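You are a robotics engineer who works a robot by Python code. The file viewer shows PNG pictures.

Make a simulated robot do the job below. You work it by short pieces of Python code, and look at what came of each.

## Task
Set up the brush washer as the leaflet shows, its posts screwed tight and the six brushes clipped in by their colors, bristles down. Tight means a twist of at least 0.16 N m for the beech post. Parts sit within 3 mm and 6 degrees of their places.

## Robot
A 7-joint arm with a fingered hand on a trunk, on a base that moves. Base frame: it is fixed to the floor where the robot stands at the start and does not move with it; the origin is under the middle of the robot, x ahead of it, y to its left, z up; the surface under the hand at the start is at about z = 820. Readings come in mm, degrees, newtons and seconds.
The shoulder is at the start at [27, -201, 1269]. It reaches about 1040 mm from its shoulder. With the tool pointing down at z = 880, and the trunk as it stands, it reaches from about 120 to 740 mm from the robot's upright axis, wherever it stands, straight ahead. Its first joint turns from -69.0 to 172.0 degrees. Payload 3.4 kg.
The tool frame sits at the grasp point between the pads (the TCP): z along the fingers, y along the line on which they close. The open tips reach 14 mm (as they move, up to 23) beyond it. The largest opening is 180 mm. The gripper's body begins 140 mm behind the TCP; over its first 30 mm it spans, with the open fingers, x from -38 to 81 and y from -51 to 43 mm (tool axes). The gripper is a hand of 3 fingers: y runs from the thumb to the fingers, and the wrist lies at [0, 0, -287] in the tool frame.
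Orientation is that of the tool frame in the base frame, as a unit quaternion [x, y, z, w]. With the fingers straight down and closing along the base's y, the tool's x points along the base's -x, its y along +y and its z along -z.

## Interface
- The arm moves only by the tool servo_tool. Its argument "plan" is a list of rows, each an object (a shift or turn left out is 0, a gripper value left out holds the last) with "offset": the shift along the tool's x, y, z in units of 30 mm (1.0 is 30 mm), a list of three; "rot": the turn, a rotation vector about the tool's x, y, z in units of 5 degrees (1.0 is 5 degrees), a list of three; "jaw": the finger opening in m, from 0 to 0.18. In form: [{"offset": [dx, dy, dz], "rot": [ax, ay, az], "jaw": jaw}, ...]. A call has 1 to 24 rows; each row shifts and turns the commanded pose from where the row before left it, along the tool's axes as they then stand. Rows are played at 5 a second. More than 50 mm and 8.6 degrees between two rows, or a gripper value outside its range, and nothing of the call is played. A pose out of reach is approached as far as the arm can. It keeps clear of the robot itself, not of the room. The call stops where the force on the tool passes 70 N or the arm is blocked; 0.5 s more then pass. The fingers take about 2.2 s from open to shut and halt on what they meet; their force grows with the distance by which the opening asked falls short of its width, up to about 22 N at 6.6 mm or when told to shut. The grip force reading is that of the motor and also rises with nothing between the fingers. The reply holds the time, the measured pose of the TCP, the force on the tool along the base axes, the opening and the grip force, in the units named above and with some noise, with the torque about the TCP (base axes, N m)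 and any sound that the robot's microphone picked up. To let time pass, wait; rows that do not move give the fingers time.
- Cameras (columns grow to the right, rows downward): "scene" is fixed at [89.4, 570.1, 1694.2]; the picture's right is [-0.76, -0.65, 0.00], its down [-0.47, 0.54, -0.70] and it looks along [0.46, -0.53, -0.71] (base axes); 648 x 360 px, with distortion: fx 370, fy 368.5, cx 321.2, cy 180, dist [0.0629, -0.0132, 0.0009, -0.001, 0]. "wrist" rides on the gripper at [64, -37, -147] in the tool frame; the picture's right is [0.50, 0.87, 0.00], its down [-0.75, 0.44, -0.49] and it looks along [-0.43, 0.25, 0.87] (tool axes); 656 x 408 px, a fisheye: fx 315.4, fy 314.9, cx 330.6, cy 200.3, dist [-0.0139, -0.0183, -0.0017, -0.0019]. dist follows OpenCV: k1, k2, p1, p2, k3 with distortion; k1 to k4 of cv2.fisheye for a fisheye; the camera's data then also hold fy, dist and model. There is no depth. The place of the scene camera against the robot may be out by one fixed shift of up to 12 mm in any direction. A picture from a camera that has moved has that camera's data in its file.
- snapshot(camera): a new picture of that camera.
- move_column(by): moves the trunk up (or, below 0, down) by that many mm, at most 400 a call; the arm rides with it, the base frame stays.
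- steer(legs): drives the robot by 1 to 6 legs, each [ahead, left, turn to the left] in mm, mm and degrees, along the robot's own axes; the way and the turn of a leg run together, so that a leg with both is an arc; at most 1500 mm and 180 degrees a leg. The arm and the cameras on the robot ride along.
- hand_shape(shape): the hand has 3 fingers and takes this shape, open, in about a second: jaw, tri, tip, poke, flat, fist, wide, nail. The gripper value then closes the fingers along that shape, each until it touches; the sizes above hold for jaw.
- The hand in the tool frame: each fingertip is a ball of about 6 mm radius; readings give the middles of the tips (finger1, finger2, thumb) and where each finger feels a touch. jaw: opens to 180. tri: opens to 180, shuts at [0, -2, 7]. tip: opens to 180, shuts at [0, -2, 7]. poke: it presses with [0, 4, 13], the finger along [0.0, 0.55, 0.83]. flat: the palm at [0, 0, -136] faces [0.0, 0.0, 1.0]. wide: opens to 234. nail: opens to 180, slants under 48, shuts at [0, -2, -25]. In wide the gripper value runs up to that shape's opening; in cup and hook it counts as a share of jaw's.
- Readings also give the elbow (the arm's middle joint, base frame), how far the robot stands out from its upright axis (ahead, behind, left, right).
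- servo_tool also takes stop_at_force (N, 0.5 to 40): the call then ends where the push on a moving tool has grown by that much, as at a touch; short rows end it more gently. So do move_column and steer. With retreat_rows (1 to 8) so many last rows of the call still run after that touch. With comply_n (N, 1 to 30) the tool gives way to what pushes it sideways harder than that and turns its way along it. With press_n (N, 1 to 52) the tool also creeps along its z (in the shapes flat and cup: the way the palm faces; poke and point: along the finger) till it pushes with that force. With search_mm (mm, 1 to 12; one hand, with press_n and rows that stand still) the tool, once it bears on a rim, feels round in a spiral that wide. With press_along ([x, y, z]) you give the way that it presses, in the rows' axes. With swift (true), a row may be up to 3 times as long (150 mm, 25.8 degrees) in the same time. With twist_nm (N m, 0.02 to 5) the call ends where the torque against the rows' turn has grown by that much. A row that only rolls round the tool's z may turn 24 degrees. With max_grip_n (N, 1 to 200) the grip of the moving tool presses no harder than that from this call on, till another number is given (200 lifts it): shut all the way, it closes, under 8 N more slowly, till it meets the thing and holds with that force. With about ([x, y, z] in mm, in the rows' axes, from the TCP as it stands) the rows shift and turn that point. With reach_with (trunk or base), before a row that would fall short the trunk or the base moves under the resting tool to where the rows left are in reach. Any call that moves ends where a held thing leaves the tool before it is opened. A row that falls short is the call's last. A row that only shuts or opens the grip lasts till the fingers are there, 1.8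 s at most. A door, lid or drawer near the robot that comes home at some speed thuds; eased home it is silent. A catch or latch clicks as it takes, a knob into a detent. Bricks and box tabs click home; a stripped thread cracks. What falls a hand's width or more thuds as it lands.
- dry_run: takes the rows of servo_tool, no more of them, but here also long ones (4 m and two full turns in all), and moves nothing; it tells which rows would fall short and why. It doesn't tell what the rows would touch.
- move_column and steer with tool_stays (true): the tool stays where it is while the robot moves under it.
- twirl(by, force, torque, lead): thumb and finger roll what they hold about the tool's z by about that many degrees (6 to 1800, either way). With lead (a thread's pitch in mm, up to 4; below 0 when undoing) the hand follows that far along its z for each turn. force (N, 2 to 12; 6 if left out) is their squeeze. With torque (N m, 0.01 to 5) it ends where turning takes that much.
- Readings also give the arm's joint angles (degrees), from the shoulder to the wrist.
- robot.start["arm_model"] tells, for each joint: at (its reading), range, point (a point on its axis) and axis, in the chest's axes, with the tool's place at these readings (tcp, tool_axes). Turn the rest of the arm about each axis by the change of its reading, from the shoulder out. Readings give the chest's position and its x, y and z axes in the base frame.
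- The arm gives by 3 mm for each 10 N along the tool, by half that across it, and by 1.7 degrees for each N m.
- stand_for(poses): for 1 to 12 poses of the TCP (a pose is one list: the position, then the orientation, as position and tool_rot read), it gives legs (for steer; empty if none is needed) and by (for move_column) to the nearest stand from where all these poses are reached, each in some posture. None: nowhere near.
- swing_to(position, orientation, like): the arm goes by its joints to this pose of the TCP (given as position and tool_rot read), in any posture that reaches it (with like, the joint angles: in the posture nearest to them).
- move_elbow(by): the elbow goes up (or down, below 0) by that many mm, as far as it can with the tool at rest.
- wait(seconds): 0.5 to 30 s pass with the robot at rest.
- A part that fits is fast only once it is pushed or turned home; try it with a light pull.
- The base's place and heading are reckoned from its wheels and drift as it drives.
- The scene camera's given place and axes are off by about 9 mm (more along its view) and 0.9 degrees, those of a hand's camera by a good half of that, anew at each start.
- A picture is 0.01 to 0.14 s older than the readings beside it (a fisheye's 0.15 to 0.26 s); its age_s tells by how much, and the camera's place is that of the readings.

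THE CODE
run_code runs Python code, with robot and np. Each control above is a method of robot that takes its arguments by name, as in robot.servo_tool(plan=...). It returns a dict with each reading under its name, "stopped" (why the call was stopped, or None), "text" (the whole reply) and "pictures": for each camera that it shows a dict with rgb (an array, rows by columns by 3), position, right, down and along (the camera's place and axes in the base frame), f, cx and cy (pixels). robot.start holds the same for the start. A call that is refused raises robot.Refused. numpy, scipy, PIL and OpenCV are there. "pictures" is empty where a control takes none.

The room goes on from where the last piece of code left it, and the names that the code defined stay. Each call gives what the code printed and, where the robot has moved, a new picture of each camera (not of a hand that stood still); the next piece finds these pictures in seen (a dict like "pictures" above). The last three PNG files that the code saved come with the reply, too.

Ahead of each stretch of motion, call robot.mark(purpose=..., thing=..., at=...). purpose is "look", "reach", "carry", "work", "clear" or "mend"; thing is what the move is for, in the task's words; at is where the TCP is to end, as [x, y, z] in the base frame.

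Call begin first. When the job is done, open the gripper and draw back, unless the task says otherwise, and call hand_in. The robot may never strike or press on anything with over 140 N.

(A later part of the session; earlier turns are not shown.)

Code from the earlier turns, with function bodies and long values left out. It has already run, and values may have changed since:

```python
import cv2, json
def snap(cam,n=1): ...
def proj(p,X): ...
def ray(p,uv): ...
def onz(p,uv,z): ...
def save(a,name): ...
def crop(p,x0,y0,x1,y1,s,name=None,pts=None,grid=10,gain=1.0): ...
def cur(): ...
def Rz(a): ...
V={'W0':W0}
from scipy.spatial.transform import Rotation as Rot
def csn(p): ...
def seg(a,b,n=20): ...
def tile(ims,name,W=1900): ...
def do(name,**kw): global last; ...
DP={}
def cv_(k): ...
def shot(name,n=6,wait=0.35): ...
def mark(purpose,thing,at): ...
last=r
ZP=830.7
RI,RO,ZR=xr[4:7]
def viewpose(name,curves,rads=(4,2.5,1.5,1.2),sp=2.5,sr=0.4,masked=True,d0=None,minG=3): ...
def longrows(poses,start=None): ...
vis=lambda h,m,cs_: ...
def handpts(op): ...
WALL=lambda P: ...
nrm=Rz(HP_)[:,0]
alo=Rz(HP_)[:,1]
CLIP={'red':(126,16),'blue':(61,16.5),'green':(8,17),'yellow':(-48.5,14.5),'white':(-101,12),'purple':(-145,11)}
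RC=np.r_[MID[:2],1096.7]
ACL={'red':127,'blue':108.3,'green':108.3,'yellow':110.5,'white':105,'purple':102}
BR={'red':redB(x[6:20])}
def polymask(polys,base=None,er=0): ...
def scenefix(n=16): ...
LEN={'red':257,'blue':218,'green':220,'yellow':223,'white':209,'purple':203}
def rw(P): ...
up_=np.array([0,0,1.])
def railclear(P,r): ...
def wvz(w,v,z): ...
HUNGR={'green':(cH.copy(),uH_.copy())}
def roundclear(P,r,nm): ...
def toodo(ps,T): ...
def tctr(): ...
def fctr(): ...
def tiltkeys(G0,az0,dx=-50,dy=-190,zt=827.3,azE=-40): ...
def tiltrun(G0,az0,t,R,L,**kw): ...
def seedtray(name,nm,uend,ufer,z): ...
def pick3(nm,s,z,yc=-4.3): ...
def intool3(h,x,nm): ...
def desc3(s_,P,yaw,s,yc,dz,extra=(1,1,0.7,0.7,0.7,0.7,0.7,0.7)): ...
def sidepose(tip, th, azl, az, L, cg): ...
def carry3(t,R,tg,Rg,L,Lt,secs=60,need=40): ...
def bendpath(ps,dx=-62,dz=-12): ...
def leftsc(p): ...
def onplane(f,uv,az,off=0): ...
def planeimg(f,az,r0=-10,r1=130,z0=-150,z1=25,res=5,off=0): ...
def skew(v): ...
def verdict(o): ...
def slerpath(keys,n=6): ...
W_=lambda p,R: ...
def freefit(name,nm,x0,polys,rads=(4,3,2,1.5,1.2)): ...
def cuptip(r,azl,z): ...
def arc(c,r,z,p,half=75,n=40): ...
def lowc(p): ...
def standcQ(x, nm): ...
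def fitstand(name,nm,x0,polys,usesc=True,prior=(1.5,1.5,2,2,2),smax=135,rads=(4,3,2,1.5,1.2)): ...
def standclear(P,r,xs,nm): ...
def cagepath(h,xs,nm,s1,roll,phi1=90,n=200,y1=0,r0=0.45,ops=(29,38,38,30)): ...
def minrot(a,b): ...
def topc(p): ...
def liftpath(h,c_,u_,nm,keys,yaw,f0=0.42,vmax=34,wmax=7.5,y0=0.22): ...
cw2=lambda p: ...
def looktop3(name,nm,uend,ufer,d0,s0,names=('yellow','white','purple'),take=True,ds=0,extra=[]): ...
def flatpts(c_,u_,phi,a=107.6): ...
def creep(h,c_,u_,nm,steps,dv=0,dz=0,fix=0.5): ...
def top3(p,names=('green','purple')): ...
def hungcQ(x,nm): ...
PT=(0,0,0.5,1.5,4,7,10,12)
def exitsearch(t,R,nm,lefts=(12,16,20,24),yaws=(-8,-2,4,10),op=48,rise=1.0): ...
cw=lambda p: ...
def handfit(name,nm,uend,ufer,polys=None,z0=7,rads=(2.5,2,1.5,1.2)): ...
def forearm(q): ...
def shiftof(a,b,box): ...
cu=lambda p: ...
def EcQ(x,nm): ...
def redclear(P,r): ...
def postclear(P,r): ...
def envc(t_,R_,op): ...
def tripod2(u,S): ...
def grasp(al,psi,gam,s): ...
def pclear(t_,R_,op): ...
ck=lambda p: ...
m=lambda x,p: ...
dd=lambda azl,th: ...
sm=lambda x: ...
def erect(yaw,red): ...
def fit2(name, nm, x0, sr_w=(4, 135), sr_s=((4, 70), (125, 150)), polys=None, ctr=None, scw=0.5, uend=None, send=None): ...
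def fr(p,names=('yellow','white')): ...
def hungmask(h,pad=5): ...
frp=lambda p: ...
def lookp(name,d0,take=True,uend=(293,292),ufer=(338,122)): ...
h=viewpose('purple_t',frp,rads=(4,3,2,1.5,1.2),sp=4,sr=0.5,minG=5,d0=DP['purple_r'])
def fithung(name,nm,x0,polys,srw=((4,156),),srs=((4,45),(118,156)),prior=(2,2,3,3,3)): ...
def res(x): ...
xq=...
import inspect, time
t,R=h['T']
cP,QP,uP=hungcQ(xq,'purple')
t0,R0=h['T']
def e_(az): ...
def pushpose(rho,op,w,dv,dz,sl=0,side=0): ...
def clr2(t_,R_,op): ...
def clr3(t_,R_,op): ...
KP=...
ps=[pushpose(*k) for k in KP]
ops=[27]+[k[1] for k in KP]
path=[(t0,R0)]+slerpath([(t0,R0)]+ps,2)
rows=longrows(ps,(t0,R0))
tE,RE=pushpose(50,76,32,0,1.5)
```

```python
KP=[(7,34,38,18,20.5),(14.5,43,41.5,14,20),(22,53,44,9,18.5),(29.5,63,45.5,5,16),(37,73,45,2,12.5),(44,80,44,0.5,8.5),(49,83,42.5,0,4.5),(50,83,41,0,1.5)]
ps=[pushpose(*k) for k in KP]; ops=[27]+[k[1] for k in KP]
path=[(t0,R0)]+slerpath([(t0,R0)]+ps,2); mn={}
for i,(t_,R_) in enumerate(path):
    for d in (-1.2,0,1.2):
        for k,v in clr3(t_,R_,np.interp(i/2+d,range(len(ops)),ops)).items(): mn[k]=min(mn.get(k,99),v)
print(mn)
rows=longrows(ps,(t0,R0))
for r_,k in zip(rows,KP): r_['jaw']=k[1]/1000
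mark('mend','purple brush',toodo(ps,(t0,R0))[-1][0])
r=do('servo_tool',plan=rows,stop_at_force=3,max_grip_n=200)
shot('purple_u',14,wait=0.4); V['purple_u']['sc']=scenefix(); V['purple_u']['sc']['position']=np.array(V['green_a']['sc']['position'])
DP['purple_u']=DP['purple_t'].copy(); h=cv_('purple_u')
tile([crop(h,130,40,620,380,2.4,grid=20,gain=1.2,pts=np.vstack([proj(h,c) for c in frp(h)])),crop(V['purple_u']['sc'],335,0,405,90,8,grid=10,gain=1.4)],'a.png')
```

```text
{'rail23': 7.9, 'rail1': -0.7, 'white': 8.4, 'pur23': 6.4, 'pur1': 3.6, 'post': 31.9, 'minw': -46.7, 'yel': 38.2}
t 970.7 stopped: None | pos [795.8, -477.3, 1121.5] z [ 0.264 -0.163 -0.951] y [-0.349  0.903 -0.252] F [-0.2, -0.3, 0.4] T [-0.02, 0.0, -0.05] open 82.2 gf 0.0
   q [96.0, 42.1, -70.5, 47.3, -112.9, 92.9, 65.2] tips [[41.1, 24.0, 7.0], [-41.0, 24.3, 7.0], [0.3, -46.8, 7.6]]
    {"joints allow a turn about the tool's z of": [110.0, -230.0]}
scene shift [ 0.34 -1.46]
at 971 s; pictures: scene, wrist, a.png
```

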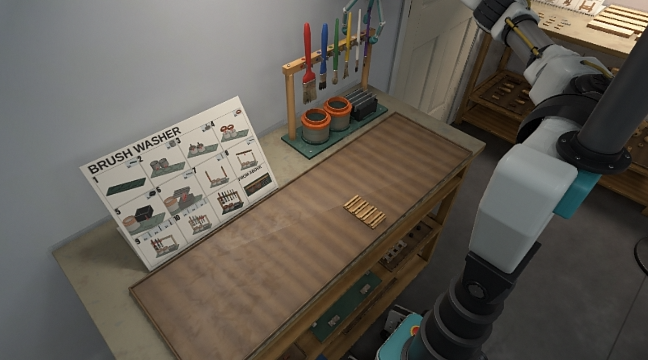

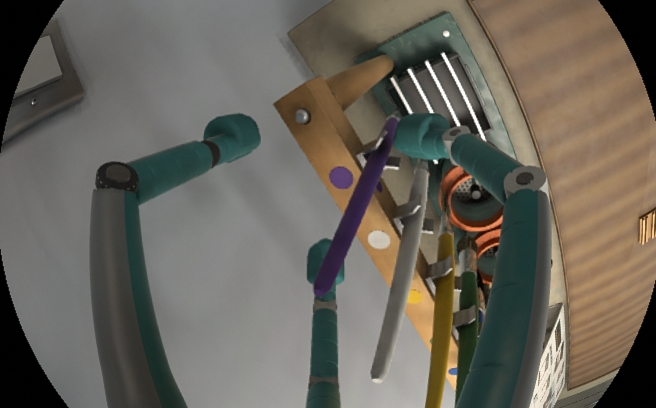

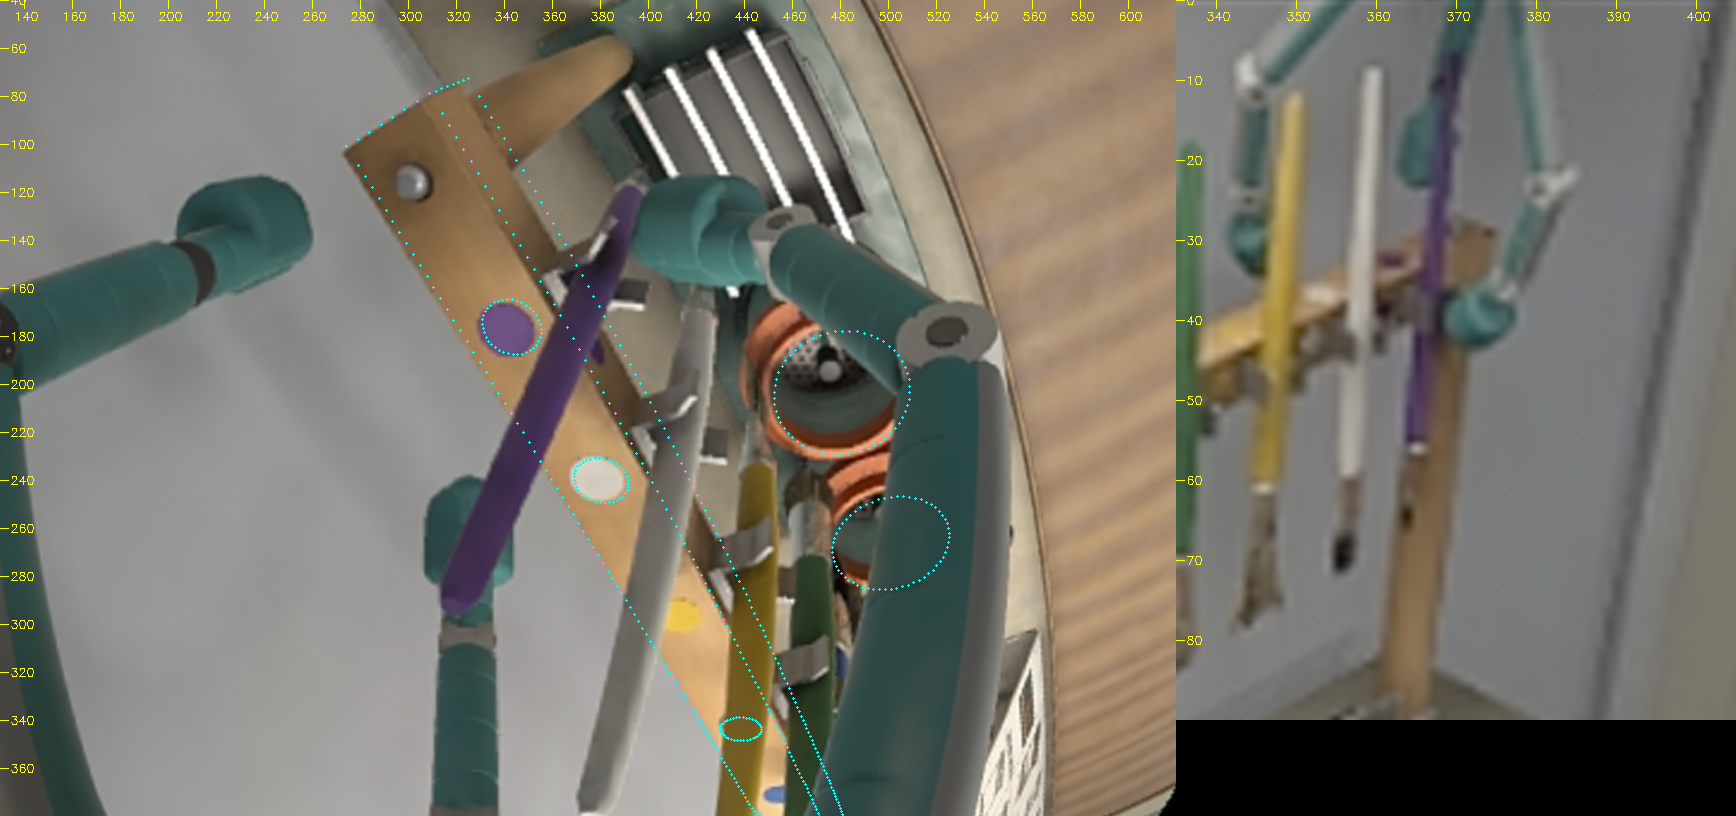

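```python
MU=[[(392,112),(450,110),(470,124),(548,165),(552,300),(535,408),(462,408),(498,280),(503,200),(445,166),(392,160)],[(200,110),(262,110),(264,160),(145,205),(150,300),(190,408),(100,408),(88,190),(95,160),(200,138)],[(304,236),(346,236),(346,408),(304,408)]]
V['purple_u']['mask']=polymask(MU+hungmask(h,4))
h=viewpose('purple_u',frp,rads=(4,3,2,1.5,1.2),sp=4,sr=0.6,minG=5,d0=DP['purple_t'])
t,R=h['T']; tip1=t+R@np.array(last['fingertips'][0]); print('tip1',(rw(tip1)-[0,CLIP['purple'][0],RC[2]]).round(1))
def clipcv(nm):
    v0,g=CLIP[nm]; out=[]
    for sg in (-1,1):
        for z in (-7,7): out+=[seg(wvz(15.8,v0+sg*g/2,RC[2]+z),wvz(24.5,v0+sg*g/2,RC[2]+z),6),seg(wvz(24.5,v0+sg*g/2,RC[2]+z),wvz(31,v0+sg*(g/2+3.5),RC[2]+z),6)]
        out+=[seg(wvz(31,v0+sg*(g/2+3.5),RC[2]-7),wvz(31,v0+sg*(g/2+3.5),RC[2]+7),6)]
    return out
def ballsil(c,r,p,n=24):
    d=c-p['position']; d/=np.linalg.norm(d); a=np.cross(d,up_); a/=np.linalg.norm(a); b=np.cross(d,a); th=np.linspace(0,2*np.pi,n,endpoint=False); return c+r*(np.outer(np.cos(th),a)+np.outer(np.sin(th),b))
sc=V['purple_u']['sc']
x,pw,psn=fithung('purple_u','purple',xq,MU); print(x.round(1))
tile([crop(h,335,105,455,205,8,grid=10,gain=1.5),crop(h,335,105,455,205,8,grid=10,gain=1.5,pts=np.vstack([proj(h,c) for c in clipcv('purple')+[ballsil(tip1,6,h)]]+[pw])),crop(h,260,60,520,380,2.4,grid=20,gain=1.2,pts=np.vstack([vis(h,V['purple_u']['mask'],frp(h)),pw])),crop(sc,352,22,388,56,20,grid=5,gain=1.5,pts=np.vstack([proj(sc,c) for c in [ballsil(tip1,6,sc)]+clipcv('purple')]))],'a.png',W=1920)
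```

```text
purple_u pose corr [-2.46  0.33  0.17  0.79  0.03 -0.71]
tip1 [40.2 -1.7  4. ]
[23.05 -0.42  2.14  0.47  0.53 -1.93  0.74] n 146 med 0.22
[23.  -0.4  2.1  0.5  0.5 -1.9  0.7]
at 971 s; pictures: a.png
```

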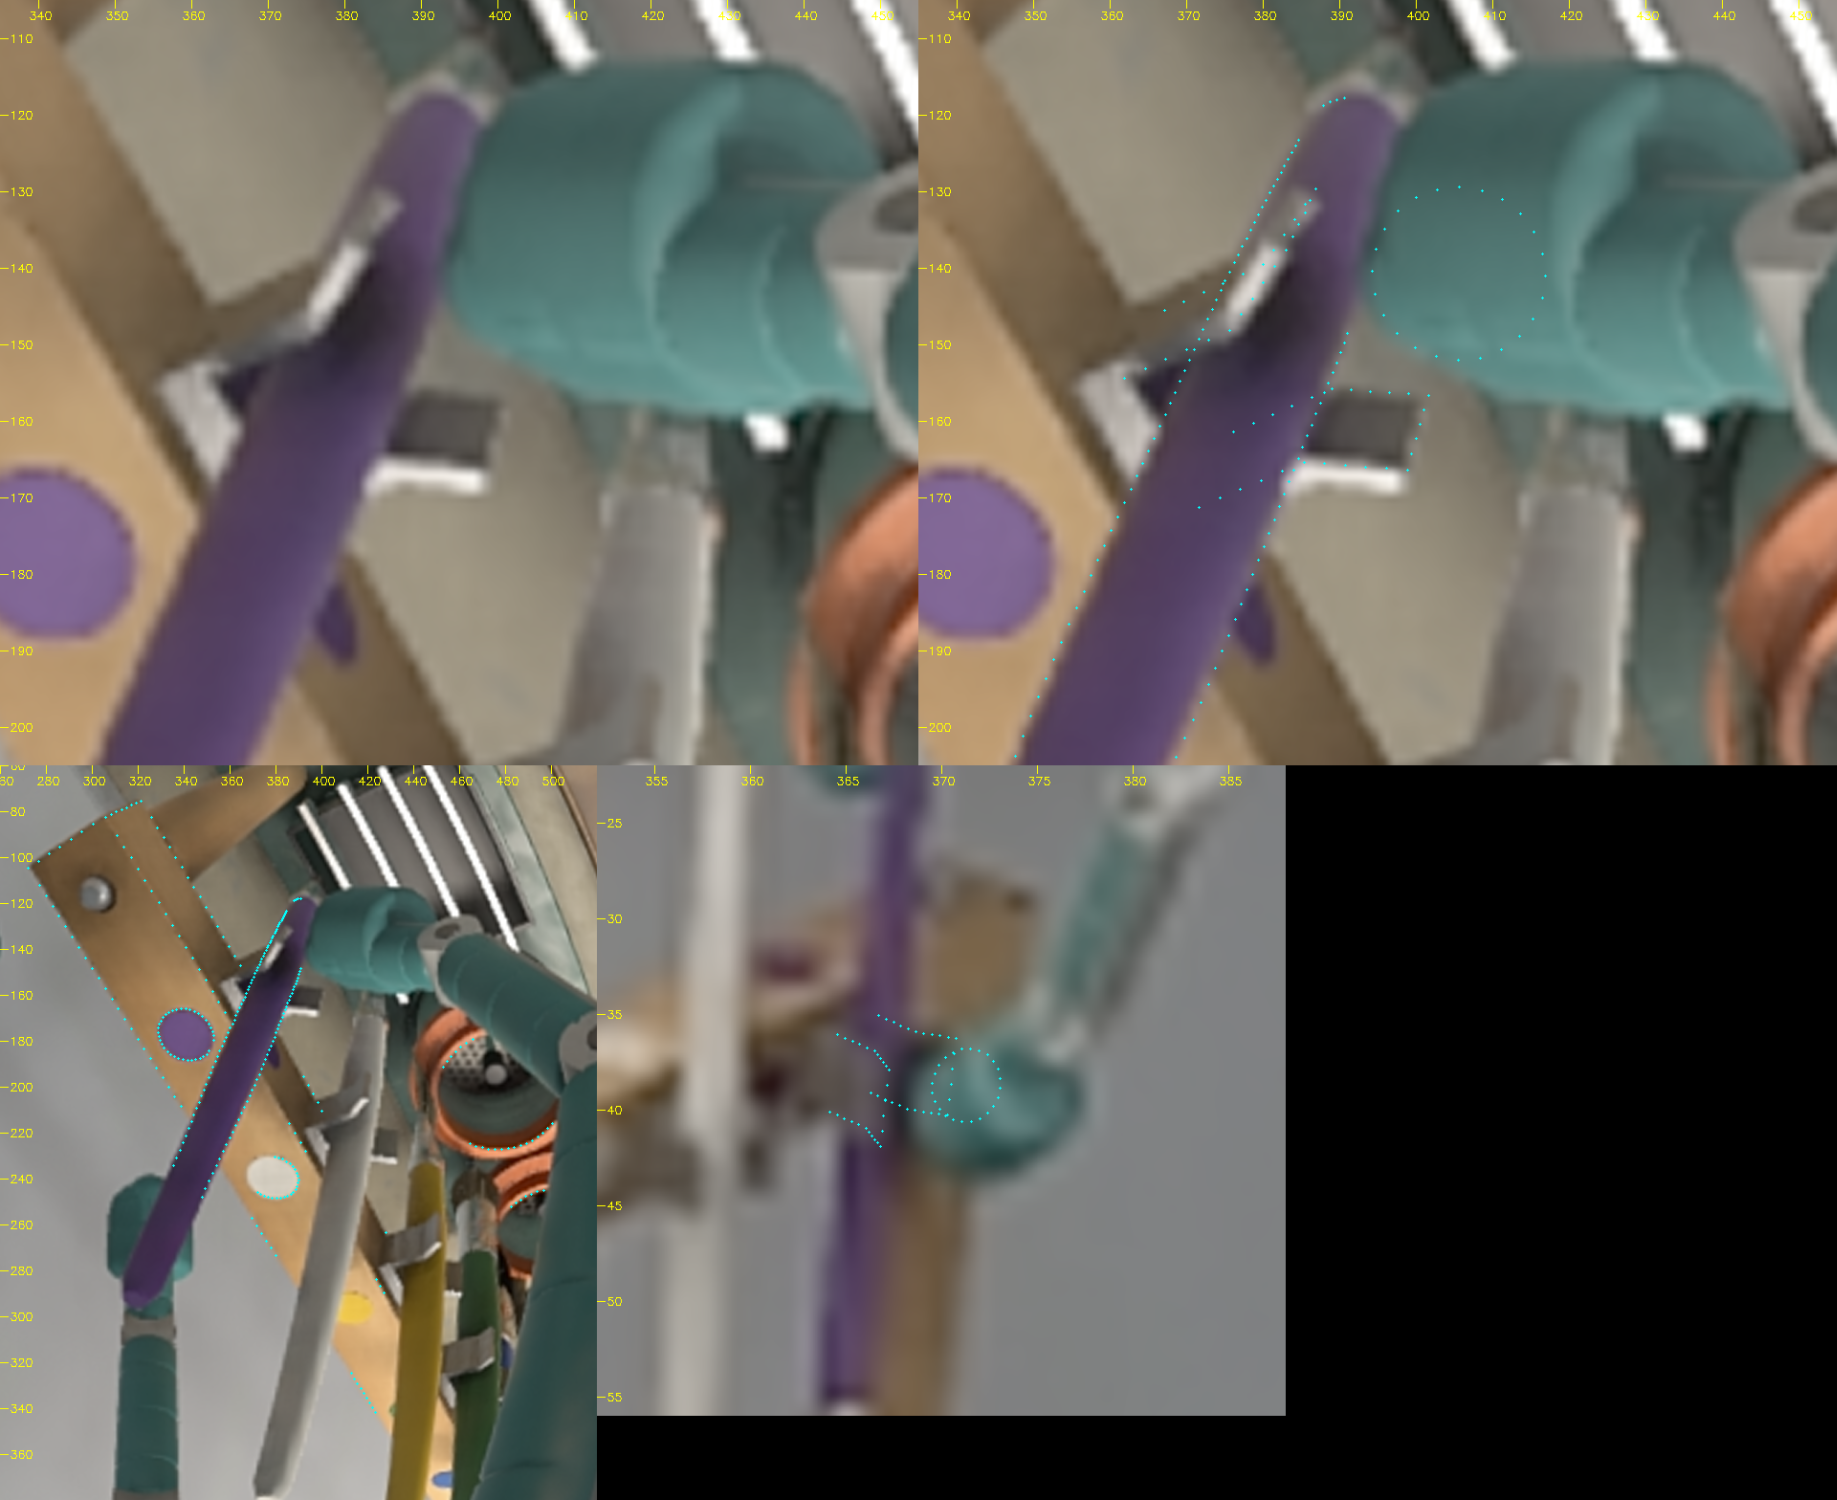

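```python
t,R=h['T']; rel=np.array([40.2,-1.7,4.0])
W=[(37.2,-0.4,1.8),(35,0,1),(34.3,0,1)]+[(w,0,1) for w in np.arange(33.9,31.7,-0.35)]
ps=[(t-nrm*(w-rel[0])+alo*(v-rel[1])+up_*(z-rel[2]),R) for w,v,z in W]
rows=longrows(ps,(t,R)); P_u=cur()
mark('mend','purple brush',toodo(ps,(t,R))[-1][0])
r=do('servo_tool',plan=rows+[{}]*3,stop_at_force=1.5)
print(r['text'])
d=cur()[0]-P_u[0]; d=R@P_u[1].T@d; print('tip now',(rel+[-d@nrm,d@alo,d[2]]).round(1))
```

```text
t 973.5 stopped: None | pos [803.0, -476.7, 1115.7] z [ 0.266 -0.164 -0.95 ] y [-0.349  0.902 -0.254] F [0.6, -0.2, 0.2] T [-0.03, -0.03, -0.02] open 82.3 gf 0.0
   q [95.8, 40.7, -70.6, 44.9, -113.2, 91.9, 64.4] tips [[41.1, 24.0, 7.0], [-41.0, 24.3, 7.0], [0.3, -46.8, 7.6]]
    {'mean force': [0.37, 0.33, -0.33], "joints allow a turn about the tool's z of": [110.0, -230.0]}
time_s: 973.5
position: [803.0, -476.7, 1115.7]
tool_rot: [-0.193, 0.968, -0.108, 0.116]
force: [0.6, -0.2, 0.2]
mean force: [0.37, 0.33, -0.33]
wrist_torque: [-0.03, -0.03, -0.02]
opening: 82.3
gripper_force: 0.0
shape: tip
fingertips: [[41.1, 24.0, 7.0], [-41.0, 24.3, 7.0], [0.3, -46.8, 7.6]]
joint angles: [95.8, 40.7, -70.6, 44.9, -113.2, 91.9, 64.4]
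elbow: [376.4, -448.3, 1302.8]
joints allow a turn about the tool's z of: [110.0, -230.0]
trunk travel left (down, up): [-374.0, 169.0]
robot x, y, heading: [73.4, 3.6, -3.9]
stands out: [804.0, 281.0, 260.0, 523.0]
chest position: [82.9, -3.2, 1268.4]
chest axes: [[0.9972, -0.069, -0.0282], [0.0691, 0.9976, 0.0051], [0.0278, -0.007, 0.9996]]
tip now [33.1 -0.4 -1.8]
at 974 s; pictures: scene, wrist
```

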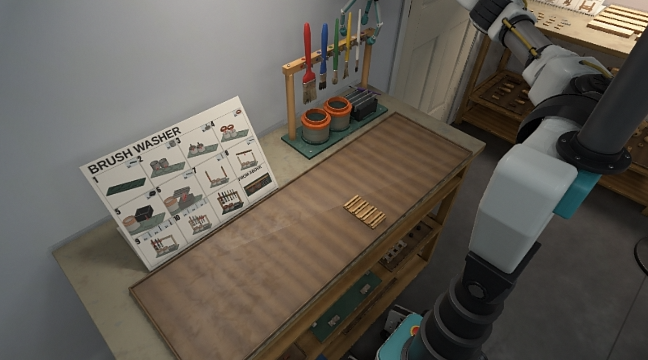

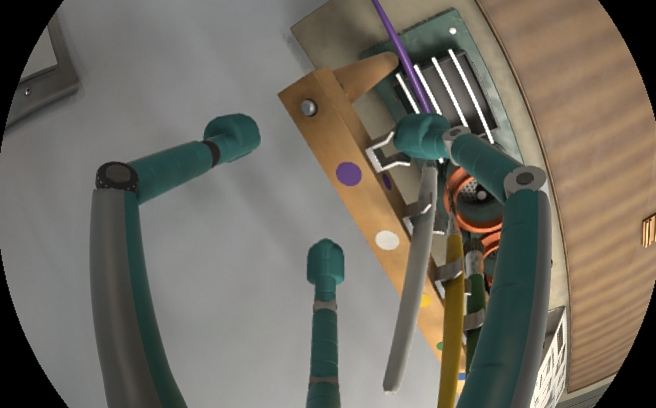

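```python
time.sleep(1.0)
shot('purple_v',10,wait=0.6); sc=csn(snap('scene',12)); V['purple_v']['sc']=sc; DP['purple_v']=DP['purple_u'].copy(); h=cv_('purple_v')
r=robot.snapshot(camera='scene'); print({k:v for k,v in r.items() if k not in('pictures','text')})
tile([crop(h,260,0,560,260,3.6,grid=20,gain=1.3),crop(sc,290,0,420,150,6,grid=10,gain=1.4)],'a.png')
save(np.clip(cv2.resize(sc['rgb'],None,fx=2,fy=2,interpolation=cv2.INTER_CUBIC),0,255).astype(np.uint8),'s.png')
```

```text
{'stopped': None, 'taken': ''}
at 975 s; pictures: a.png, s.png
```

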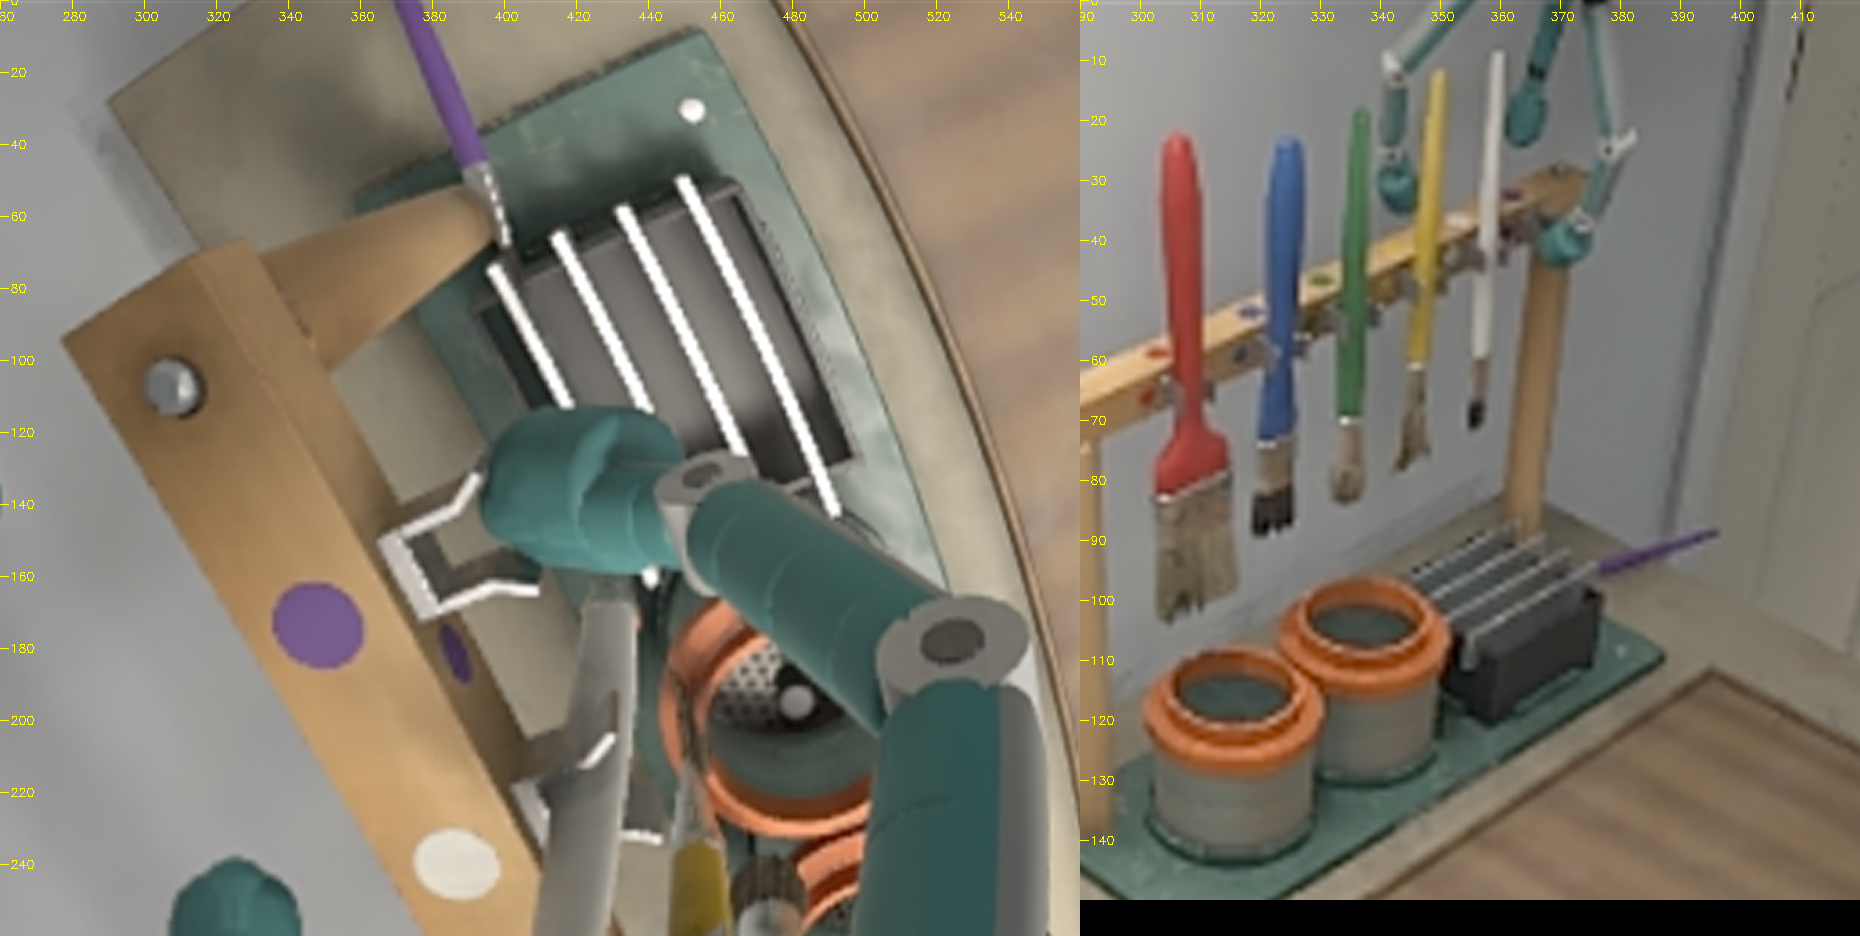

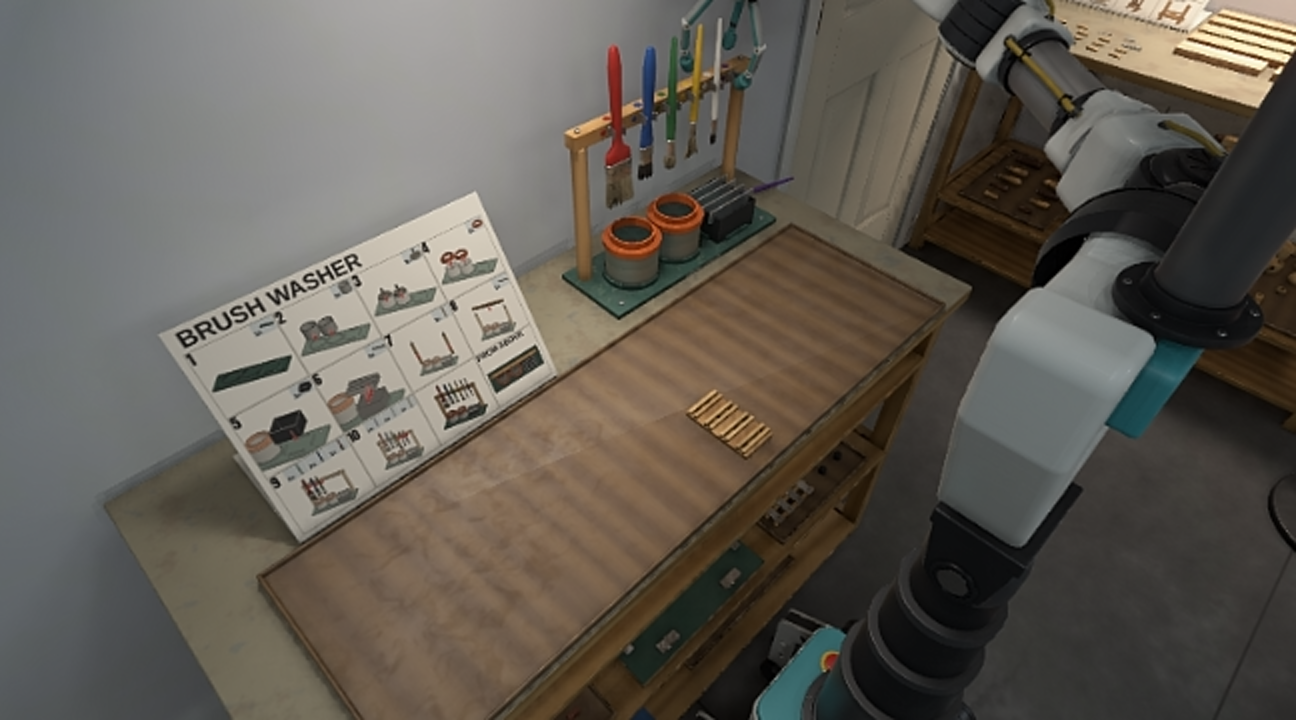

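```python
ims=[]
for i in range(3):
    p=snap('wrist',2); s=snap('scene',3); ims+= [crop(p,280,0,520,170,3.6,grid=20,gain=1.3),crop(s,330,60,440,150,6.8,grid=10,gain=1.4)]; time.sleep(0.5)
tile(ims,'a.png',W=1700)
```

```text
at 975 s; pictures: a.png
```

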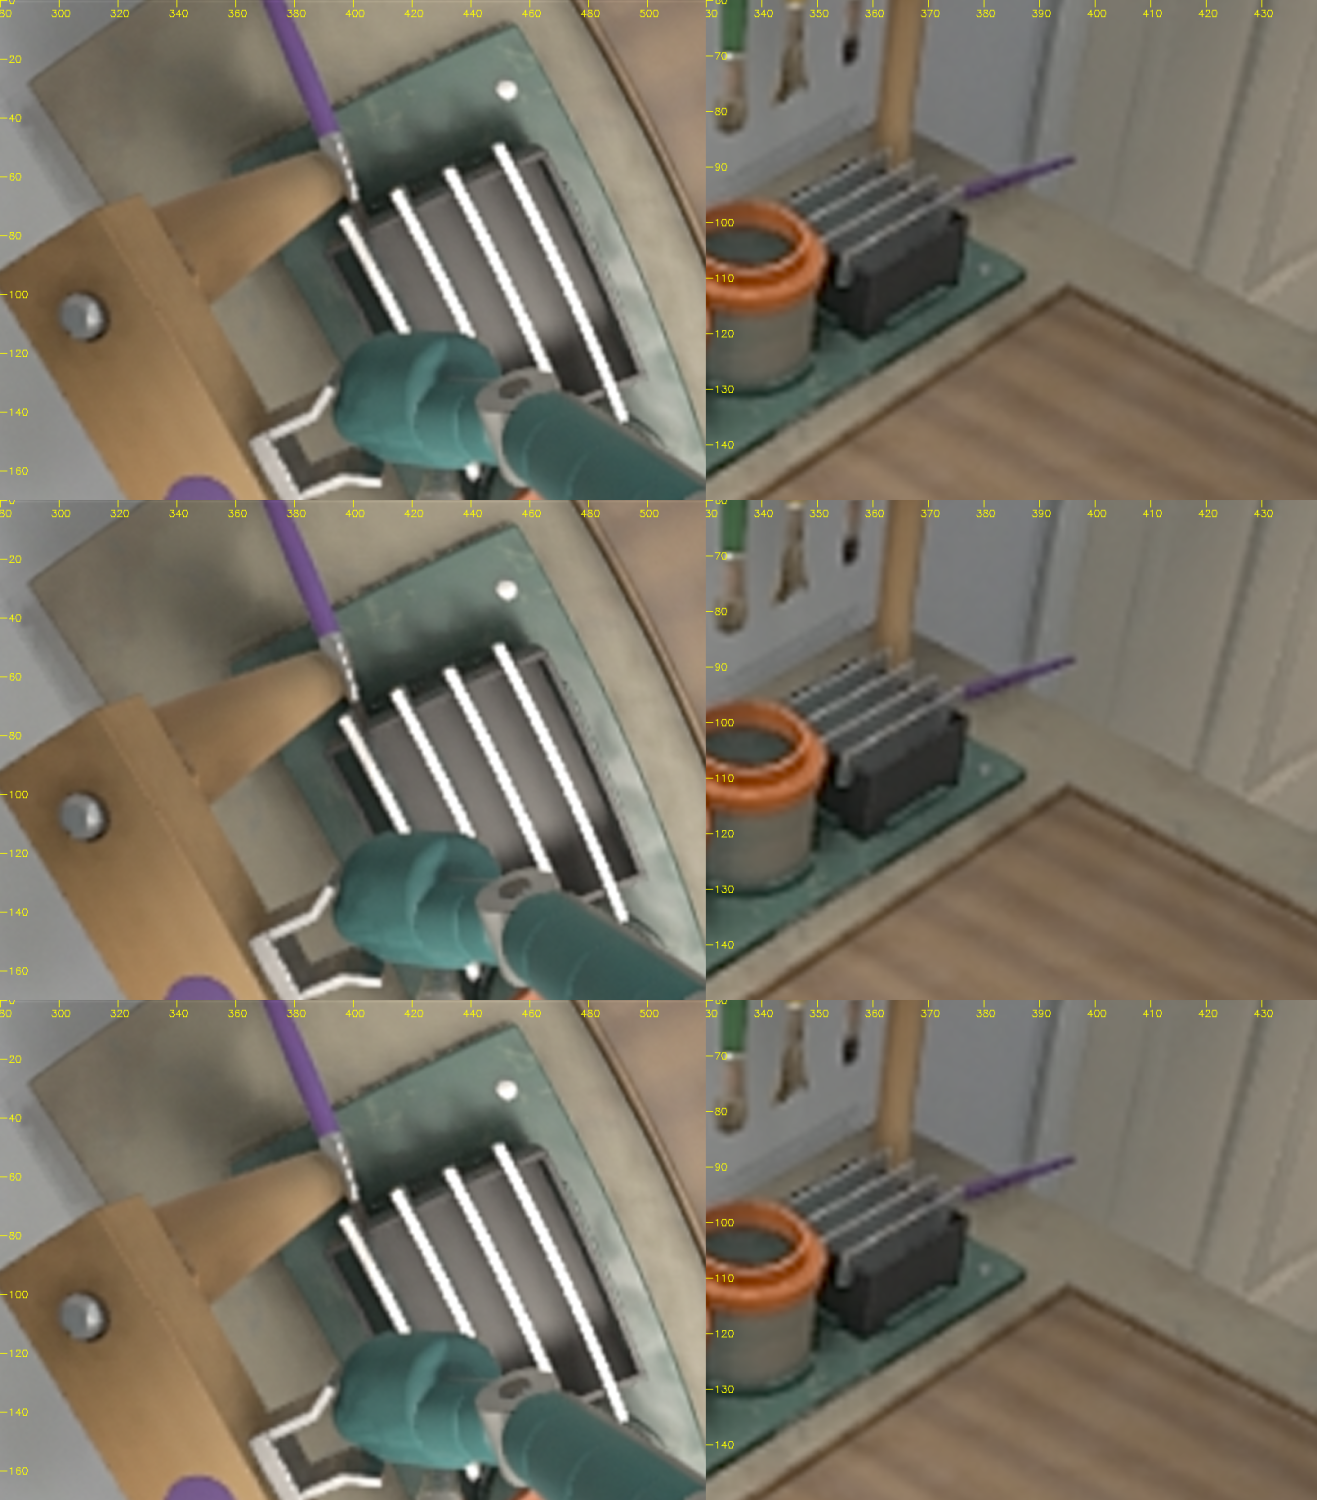

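```python
PURPLE_HUNG=False; HP=HUNGR.pop('purple')
sc=scenefix(); sc['position']=np.array(V['green_a']['sc']['position']); V['purple_v']['sc']=sc
V['purple_v']['mask']=polymask(MU+hungmask(h,4)+[[(365,0),(385,0),(410,80),(398,80)]])
h=viewpose('purple_v',frp,rads=(3,2,1.5,1.2),sp=4,sr=0.6,minG=5,d0=DP['purple_u'])
def tri2(pa,ua,pb,ub):
    a=ray(pa,ua)[0]; b=ray(pb,ub)[0]; s=np.linalg.lstsq(np.stack([a,-b],1),np.array(pb['position'])-pa['position'],rcond=None)[0]; A=pa['position']+s[0]*a; B=pb['position']+s[1]*b; return A,np.linalg.norm(A-B)
A,e=tri2(h,(392.5,46.5),sc,(376.3,94.6)); print('ferrule joint',rw(A),e)
# handle end: on the scene ray, in the plane of the wrist image line
n_=np.cross(ray(h,(392.5,46.5))[0],ray(h,(372.5,0))[0]); b=ray(sc,(396.3,88.6))[0]; s=((h['position']-sc['position'])@n_)/(b@n_); E=sc['position']+s*b; print('end',rw(E),np.linalg.norm(E-A))
for z in (808,816,822,830): print(z,rw(onz(h,(392.5,46.5),z)[0]),rw(onz(sc,(376.3,94.6),z)[0]),rw(onz(sc,(396.3,88.6),z)[0]))
print('table corner/edge',[rw(q) for q in onz(h,[(290,28),(335,0)],808)],[rw(q) for q in onz(sc,[(365,84),(420,112),(486,145)],808)])
print('plate corners',[rw(q) for q in onz(h,[(455,8),(358,57)],816)],ZP,ZR)
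tile([crop(h,350,0,440,110,9,grid=10,gain=1.6),crop(sc,350,75,405,125,19,grid=5,gain=1.6)],'a.png')
```

```text
scene shift [ 0.43 -1.5 ]
purple_v pose corr [ 0.03  1.15 -2.9   0.49  0.1  -0.27]
ferrule joint [  18.4 -198.5  857.4] 31.398437491343934
end [  37.1 -361.   816.2] 168.66158839373486
808 [  12.  -199.8  808. ] [   1.7 -274.6  808. ] [  29.7 -372.4  808. ]
816 [  13.  -199.6  816. ] [   9.1 -264.4  816. ] [  36.9 -361.3  816. ]
822 [  13.8 -199.4  822. ] [  14.7 -256.7  822. ] [  42.2 -352.9  822. ]
830 [  14.8 -199.2  830. ] [  22.1 -246.5  830. ] [  49.4 -341.8  830. ]
table corner/edge [array([-103.1, -301.8,  808. ]), array([ -22.4, -299.5,  808. ])] [array([ -85.5, -301.5,  808. ]), array([ 200.1, -306.6,  808. ]), array([ 480.2, -312.4,  808. ])]
plate corners [array([ 115.8, -210.6,  816. ]), array([ -36.7, -209.2,  816. ])] 830.7 840.015501318655
at 975 s; pictures: a.png
```

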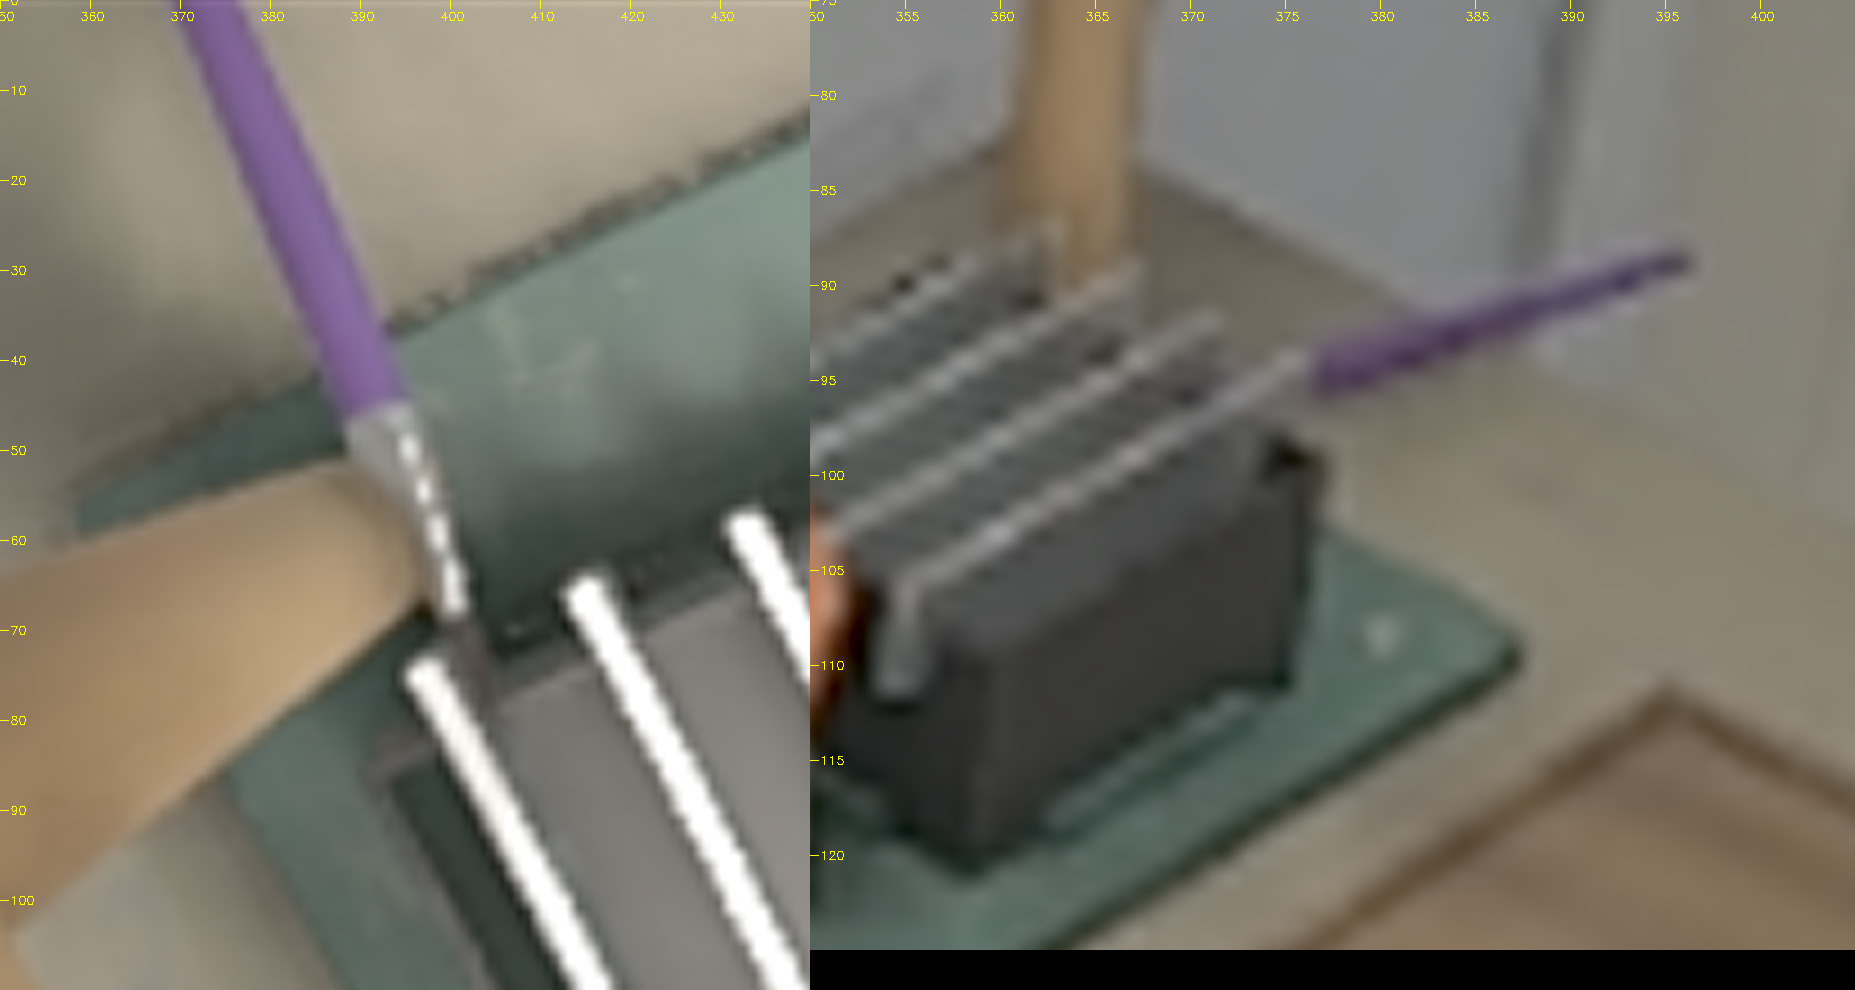

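```python
for k,p in V.items():
    if any(k.startswith(n) for n in ('green','yellow','white','purple')) and 'rd' in p:
        rd=p['rd']; 
        if rd['position'][2]>1080 and rd['position'][0]>700:
            try: t_,R_=cv_(k)['T']; nm=k.split('_')[0]; s=(rw(t_)-[0,CLIP[nm][0],RC[2]]).round(1); sl=np.degrees(np.arccos(-R_[2,2])).round(1)
            except Exception as e: s=sl=None
            print(k,rd['time_s'],s,sl,'op',rd['opening'],'gf',rd['gripper_force'],'F',rd.get('mean force',rd['force']),rd.get('heard',''),rd['stopped'] or '', rd.get('touch',''))
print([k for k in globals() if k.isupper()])
```

```text
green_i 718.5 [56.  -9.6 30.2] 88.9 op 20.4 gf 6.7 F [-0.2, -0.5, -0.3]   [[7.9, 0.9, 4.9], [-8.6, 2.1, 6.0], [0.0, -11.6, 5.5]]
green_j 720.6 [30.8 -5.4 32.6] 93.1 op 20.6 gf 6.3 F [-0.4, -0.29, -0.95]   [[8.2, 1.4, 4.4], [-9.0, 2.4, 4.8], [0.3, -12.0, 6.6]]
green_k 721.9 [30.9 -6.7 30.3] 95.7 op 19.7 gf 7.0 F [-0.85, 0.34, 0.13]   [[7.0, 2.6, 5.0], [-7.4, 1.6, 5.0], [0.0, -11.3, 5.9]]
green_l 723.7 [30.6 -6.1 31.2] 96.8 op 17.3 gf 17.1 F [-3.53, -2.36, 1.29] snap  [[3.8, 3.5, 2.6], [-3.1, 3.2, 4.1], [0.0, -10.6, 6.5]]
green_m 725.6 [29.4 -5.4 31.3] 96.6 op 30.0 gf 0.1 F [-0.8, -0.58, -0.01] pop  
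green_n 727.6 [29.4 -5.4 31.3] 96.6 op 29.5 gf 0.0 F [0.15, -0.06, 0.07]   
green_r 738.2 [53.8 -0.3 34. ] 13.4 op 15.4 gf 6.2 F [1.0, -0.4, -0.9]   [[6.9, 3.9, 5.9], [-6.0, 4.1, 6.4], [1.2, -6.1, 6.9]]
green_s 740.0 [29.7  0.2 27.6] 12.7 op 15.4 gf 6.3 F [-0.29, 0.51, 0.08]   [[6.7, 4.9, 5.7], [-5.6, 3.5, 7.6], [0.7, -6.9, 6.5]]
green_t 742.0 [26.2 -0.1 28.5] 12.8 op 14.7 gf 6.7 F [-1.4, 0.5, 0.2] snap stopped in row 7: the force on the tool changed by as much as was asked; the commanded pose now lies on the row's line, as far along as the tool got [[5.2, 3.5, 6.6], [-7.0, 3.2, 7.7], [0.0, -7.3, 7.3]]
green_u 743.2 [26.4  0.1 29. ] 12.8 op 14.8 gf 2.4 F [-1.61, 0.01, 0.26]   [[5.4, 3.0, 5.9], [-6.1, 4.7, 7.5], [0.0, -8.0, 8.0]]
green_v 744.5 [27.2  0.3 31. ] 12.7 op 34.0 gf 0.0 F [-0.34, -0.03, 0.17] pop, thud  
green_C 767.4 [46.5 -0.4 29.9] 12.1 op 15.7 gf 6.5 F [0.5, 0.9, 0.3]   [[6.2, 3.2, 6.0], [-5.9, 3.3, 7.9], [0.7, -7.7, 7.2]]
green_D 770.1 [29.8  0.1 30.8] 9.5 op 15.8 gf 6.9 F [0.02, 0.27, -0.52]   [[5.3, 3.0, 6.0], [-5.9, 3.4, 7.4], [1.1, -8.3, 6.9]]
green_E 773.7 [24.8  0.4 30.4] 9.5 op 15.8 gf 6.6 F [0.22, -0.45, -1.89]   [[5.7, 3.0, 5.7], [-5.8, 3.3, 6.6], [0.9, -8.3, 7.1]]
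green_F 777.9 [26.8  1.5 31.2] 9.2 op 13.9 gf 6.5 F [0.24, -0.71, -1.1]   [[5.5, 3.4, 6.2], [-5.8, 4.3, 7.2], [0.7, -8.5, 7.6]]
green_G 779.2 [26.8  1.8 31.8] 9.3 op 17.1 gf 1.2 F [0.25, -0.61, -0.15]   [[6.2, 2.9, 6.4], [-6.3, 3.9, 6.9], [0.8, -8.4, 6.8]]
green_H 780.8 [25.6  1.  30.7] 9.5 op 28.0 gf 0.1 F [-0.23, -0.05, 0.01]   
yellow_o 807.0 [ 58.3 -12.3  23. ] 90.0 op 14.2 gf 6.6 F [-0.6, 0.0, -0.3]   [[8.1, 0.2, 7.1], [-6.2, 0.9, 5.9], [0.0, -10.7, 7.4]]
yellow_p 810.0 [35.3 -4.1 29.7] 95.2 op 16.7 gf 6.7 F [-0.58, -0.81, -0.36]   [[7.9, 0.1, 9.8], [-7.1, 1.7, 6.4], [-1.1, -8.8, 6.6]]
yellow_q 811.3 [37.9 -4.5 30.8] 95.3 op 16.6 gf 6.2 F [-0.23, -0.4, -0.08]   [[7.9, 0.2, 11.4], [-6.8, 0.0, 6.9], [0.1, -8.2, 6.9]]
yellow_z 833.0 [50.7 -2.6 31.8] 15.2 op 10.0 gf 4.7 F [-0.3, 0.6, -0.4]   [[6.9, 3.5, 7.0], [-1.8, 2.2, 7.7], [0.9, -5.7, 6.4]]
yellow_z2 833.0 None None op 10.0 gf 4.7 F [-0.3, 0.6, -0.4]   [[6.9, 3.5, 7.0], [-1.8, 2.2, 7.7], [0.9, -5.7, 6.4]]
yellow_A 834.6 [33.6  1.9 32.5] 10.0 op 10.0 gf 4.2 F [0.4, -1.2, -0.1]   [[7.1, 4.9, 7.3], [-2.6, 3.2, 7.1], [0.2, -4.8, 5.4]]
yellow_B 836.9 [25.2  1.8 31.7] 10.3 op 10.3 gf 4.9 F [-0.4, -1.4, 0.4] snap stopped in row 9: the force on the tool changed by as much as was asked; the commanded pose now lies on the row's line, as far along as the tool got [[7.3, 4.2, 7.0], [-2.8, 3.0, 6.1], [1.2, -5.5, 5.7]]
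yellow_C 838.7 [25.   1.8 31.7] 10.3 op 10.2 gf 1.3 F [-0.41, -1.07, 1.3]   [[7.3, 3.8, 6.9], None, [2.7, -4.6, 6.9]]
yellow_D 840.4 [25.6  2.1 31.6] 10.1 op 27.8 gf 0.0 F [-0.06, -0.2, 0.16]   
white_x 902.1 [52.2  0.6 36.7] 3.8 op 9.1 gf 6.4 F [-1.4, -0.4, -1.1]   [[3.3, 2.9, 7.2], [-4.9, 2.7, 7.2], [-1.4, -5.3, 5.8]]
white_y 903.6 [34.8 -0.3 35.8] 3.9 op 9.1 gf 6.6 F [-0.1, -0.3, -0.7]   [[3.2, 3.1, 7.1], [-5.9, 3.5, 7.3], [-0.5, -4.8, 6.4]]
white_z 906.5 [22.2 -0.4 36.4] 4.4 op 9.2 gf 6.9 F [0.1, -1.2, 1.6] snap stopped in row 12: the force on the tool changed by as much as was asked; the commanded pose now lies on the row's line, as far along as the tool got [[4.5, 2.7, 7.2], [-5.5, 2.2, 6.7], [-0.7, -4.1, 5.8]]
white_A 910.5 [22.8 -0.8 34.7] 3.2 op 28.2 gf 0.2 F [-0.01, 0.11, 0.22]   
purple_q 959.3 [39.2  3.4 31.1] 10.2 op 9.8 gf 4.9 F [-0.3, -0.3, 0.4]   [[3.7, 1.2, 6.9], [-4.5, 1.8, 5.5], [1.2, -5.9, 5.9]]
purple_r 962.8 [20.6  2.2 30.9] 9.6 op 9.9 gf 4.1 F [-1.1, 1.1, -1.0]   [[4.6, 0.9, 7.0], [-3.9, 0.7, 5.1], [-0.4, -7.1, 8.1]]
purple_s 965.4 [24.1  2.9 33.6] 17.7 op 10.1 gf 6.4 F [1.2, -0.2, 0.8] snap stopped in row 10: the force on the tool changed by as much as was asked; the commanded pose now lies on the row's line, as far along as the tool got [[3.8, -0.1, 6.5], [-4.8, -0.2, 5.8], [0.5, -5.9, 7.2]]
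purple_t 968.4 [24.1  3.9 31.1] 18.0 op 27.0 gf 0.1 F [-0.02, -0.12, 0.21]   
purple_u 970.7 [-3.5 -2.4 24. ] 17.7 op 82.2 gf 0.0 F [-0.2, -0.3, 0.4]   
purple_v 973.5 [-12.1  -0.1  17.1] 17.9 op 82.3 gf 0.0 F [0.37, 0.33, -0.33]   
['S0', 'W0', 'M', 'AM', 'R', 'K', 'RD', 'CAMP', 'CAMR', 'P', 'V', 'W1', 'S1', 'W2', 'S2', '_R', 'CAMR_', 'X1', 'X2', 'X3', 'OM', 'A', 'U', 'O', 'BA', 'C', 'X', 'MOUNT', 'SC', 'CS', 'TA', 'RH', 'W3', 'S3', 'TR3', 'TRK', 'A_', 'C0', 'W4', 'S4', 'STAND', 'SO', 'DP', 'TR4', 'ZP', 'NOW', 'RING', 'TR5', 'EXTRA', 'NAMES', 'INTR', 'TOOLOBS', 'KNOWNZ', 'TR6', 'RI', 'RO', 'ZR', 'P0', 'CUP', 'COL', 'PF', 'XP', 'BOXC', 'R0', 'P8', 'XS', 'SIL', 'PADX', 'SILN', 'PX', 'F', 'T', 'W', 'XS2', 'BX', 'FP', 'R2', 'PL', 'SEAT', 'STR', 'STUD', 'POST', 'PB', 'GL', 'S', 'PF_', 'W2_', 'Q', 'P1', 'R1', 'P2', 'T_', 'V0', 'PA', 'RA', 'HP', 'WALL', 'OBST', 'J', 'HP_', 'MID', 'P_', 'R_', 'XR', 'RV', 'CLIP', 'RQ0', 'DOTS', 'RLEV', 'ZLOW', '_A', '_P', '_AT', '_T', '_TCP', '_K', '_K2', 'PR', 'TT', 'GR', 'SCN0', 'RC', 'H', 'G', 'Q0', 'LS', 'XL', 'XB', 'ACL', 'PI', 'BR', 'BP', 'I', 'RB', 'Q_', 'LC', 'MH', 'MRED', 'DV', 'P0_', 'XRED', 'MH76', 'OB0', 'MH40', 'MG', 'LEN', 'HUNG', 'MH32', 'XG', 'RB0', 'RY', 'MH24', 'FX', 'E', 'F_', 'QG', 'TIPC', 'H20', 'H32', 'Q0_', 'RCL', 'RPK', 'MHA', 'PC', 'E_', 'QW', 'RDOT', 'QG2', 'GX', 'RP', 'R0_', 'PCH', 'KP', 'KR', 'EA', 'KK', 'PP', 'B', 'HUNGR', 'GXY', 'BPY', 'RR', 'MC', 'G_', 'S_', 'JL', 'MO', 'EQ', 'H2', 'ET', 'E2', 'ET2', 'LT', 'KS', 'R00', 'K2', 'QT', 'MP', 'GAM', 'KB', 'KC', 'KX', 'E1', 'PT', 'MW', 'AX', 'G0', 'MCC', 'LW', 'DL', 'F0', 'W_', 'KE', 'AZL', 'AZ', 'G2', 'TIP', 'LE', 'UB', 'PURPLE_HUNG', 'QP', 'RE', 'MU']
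at 975 s; pictures: none, as the robot has not moved
```

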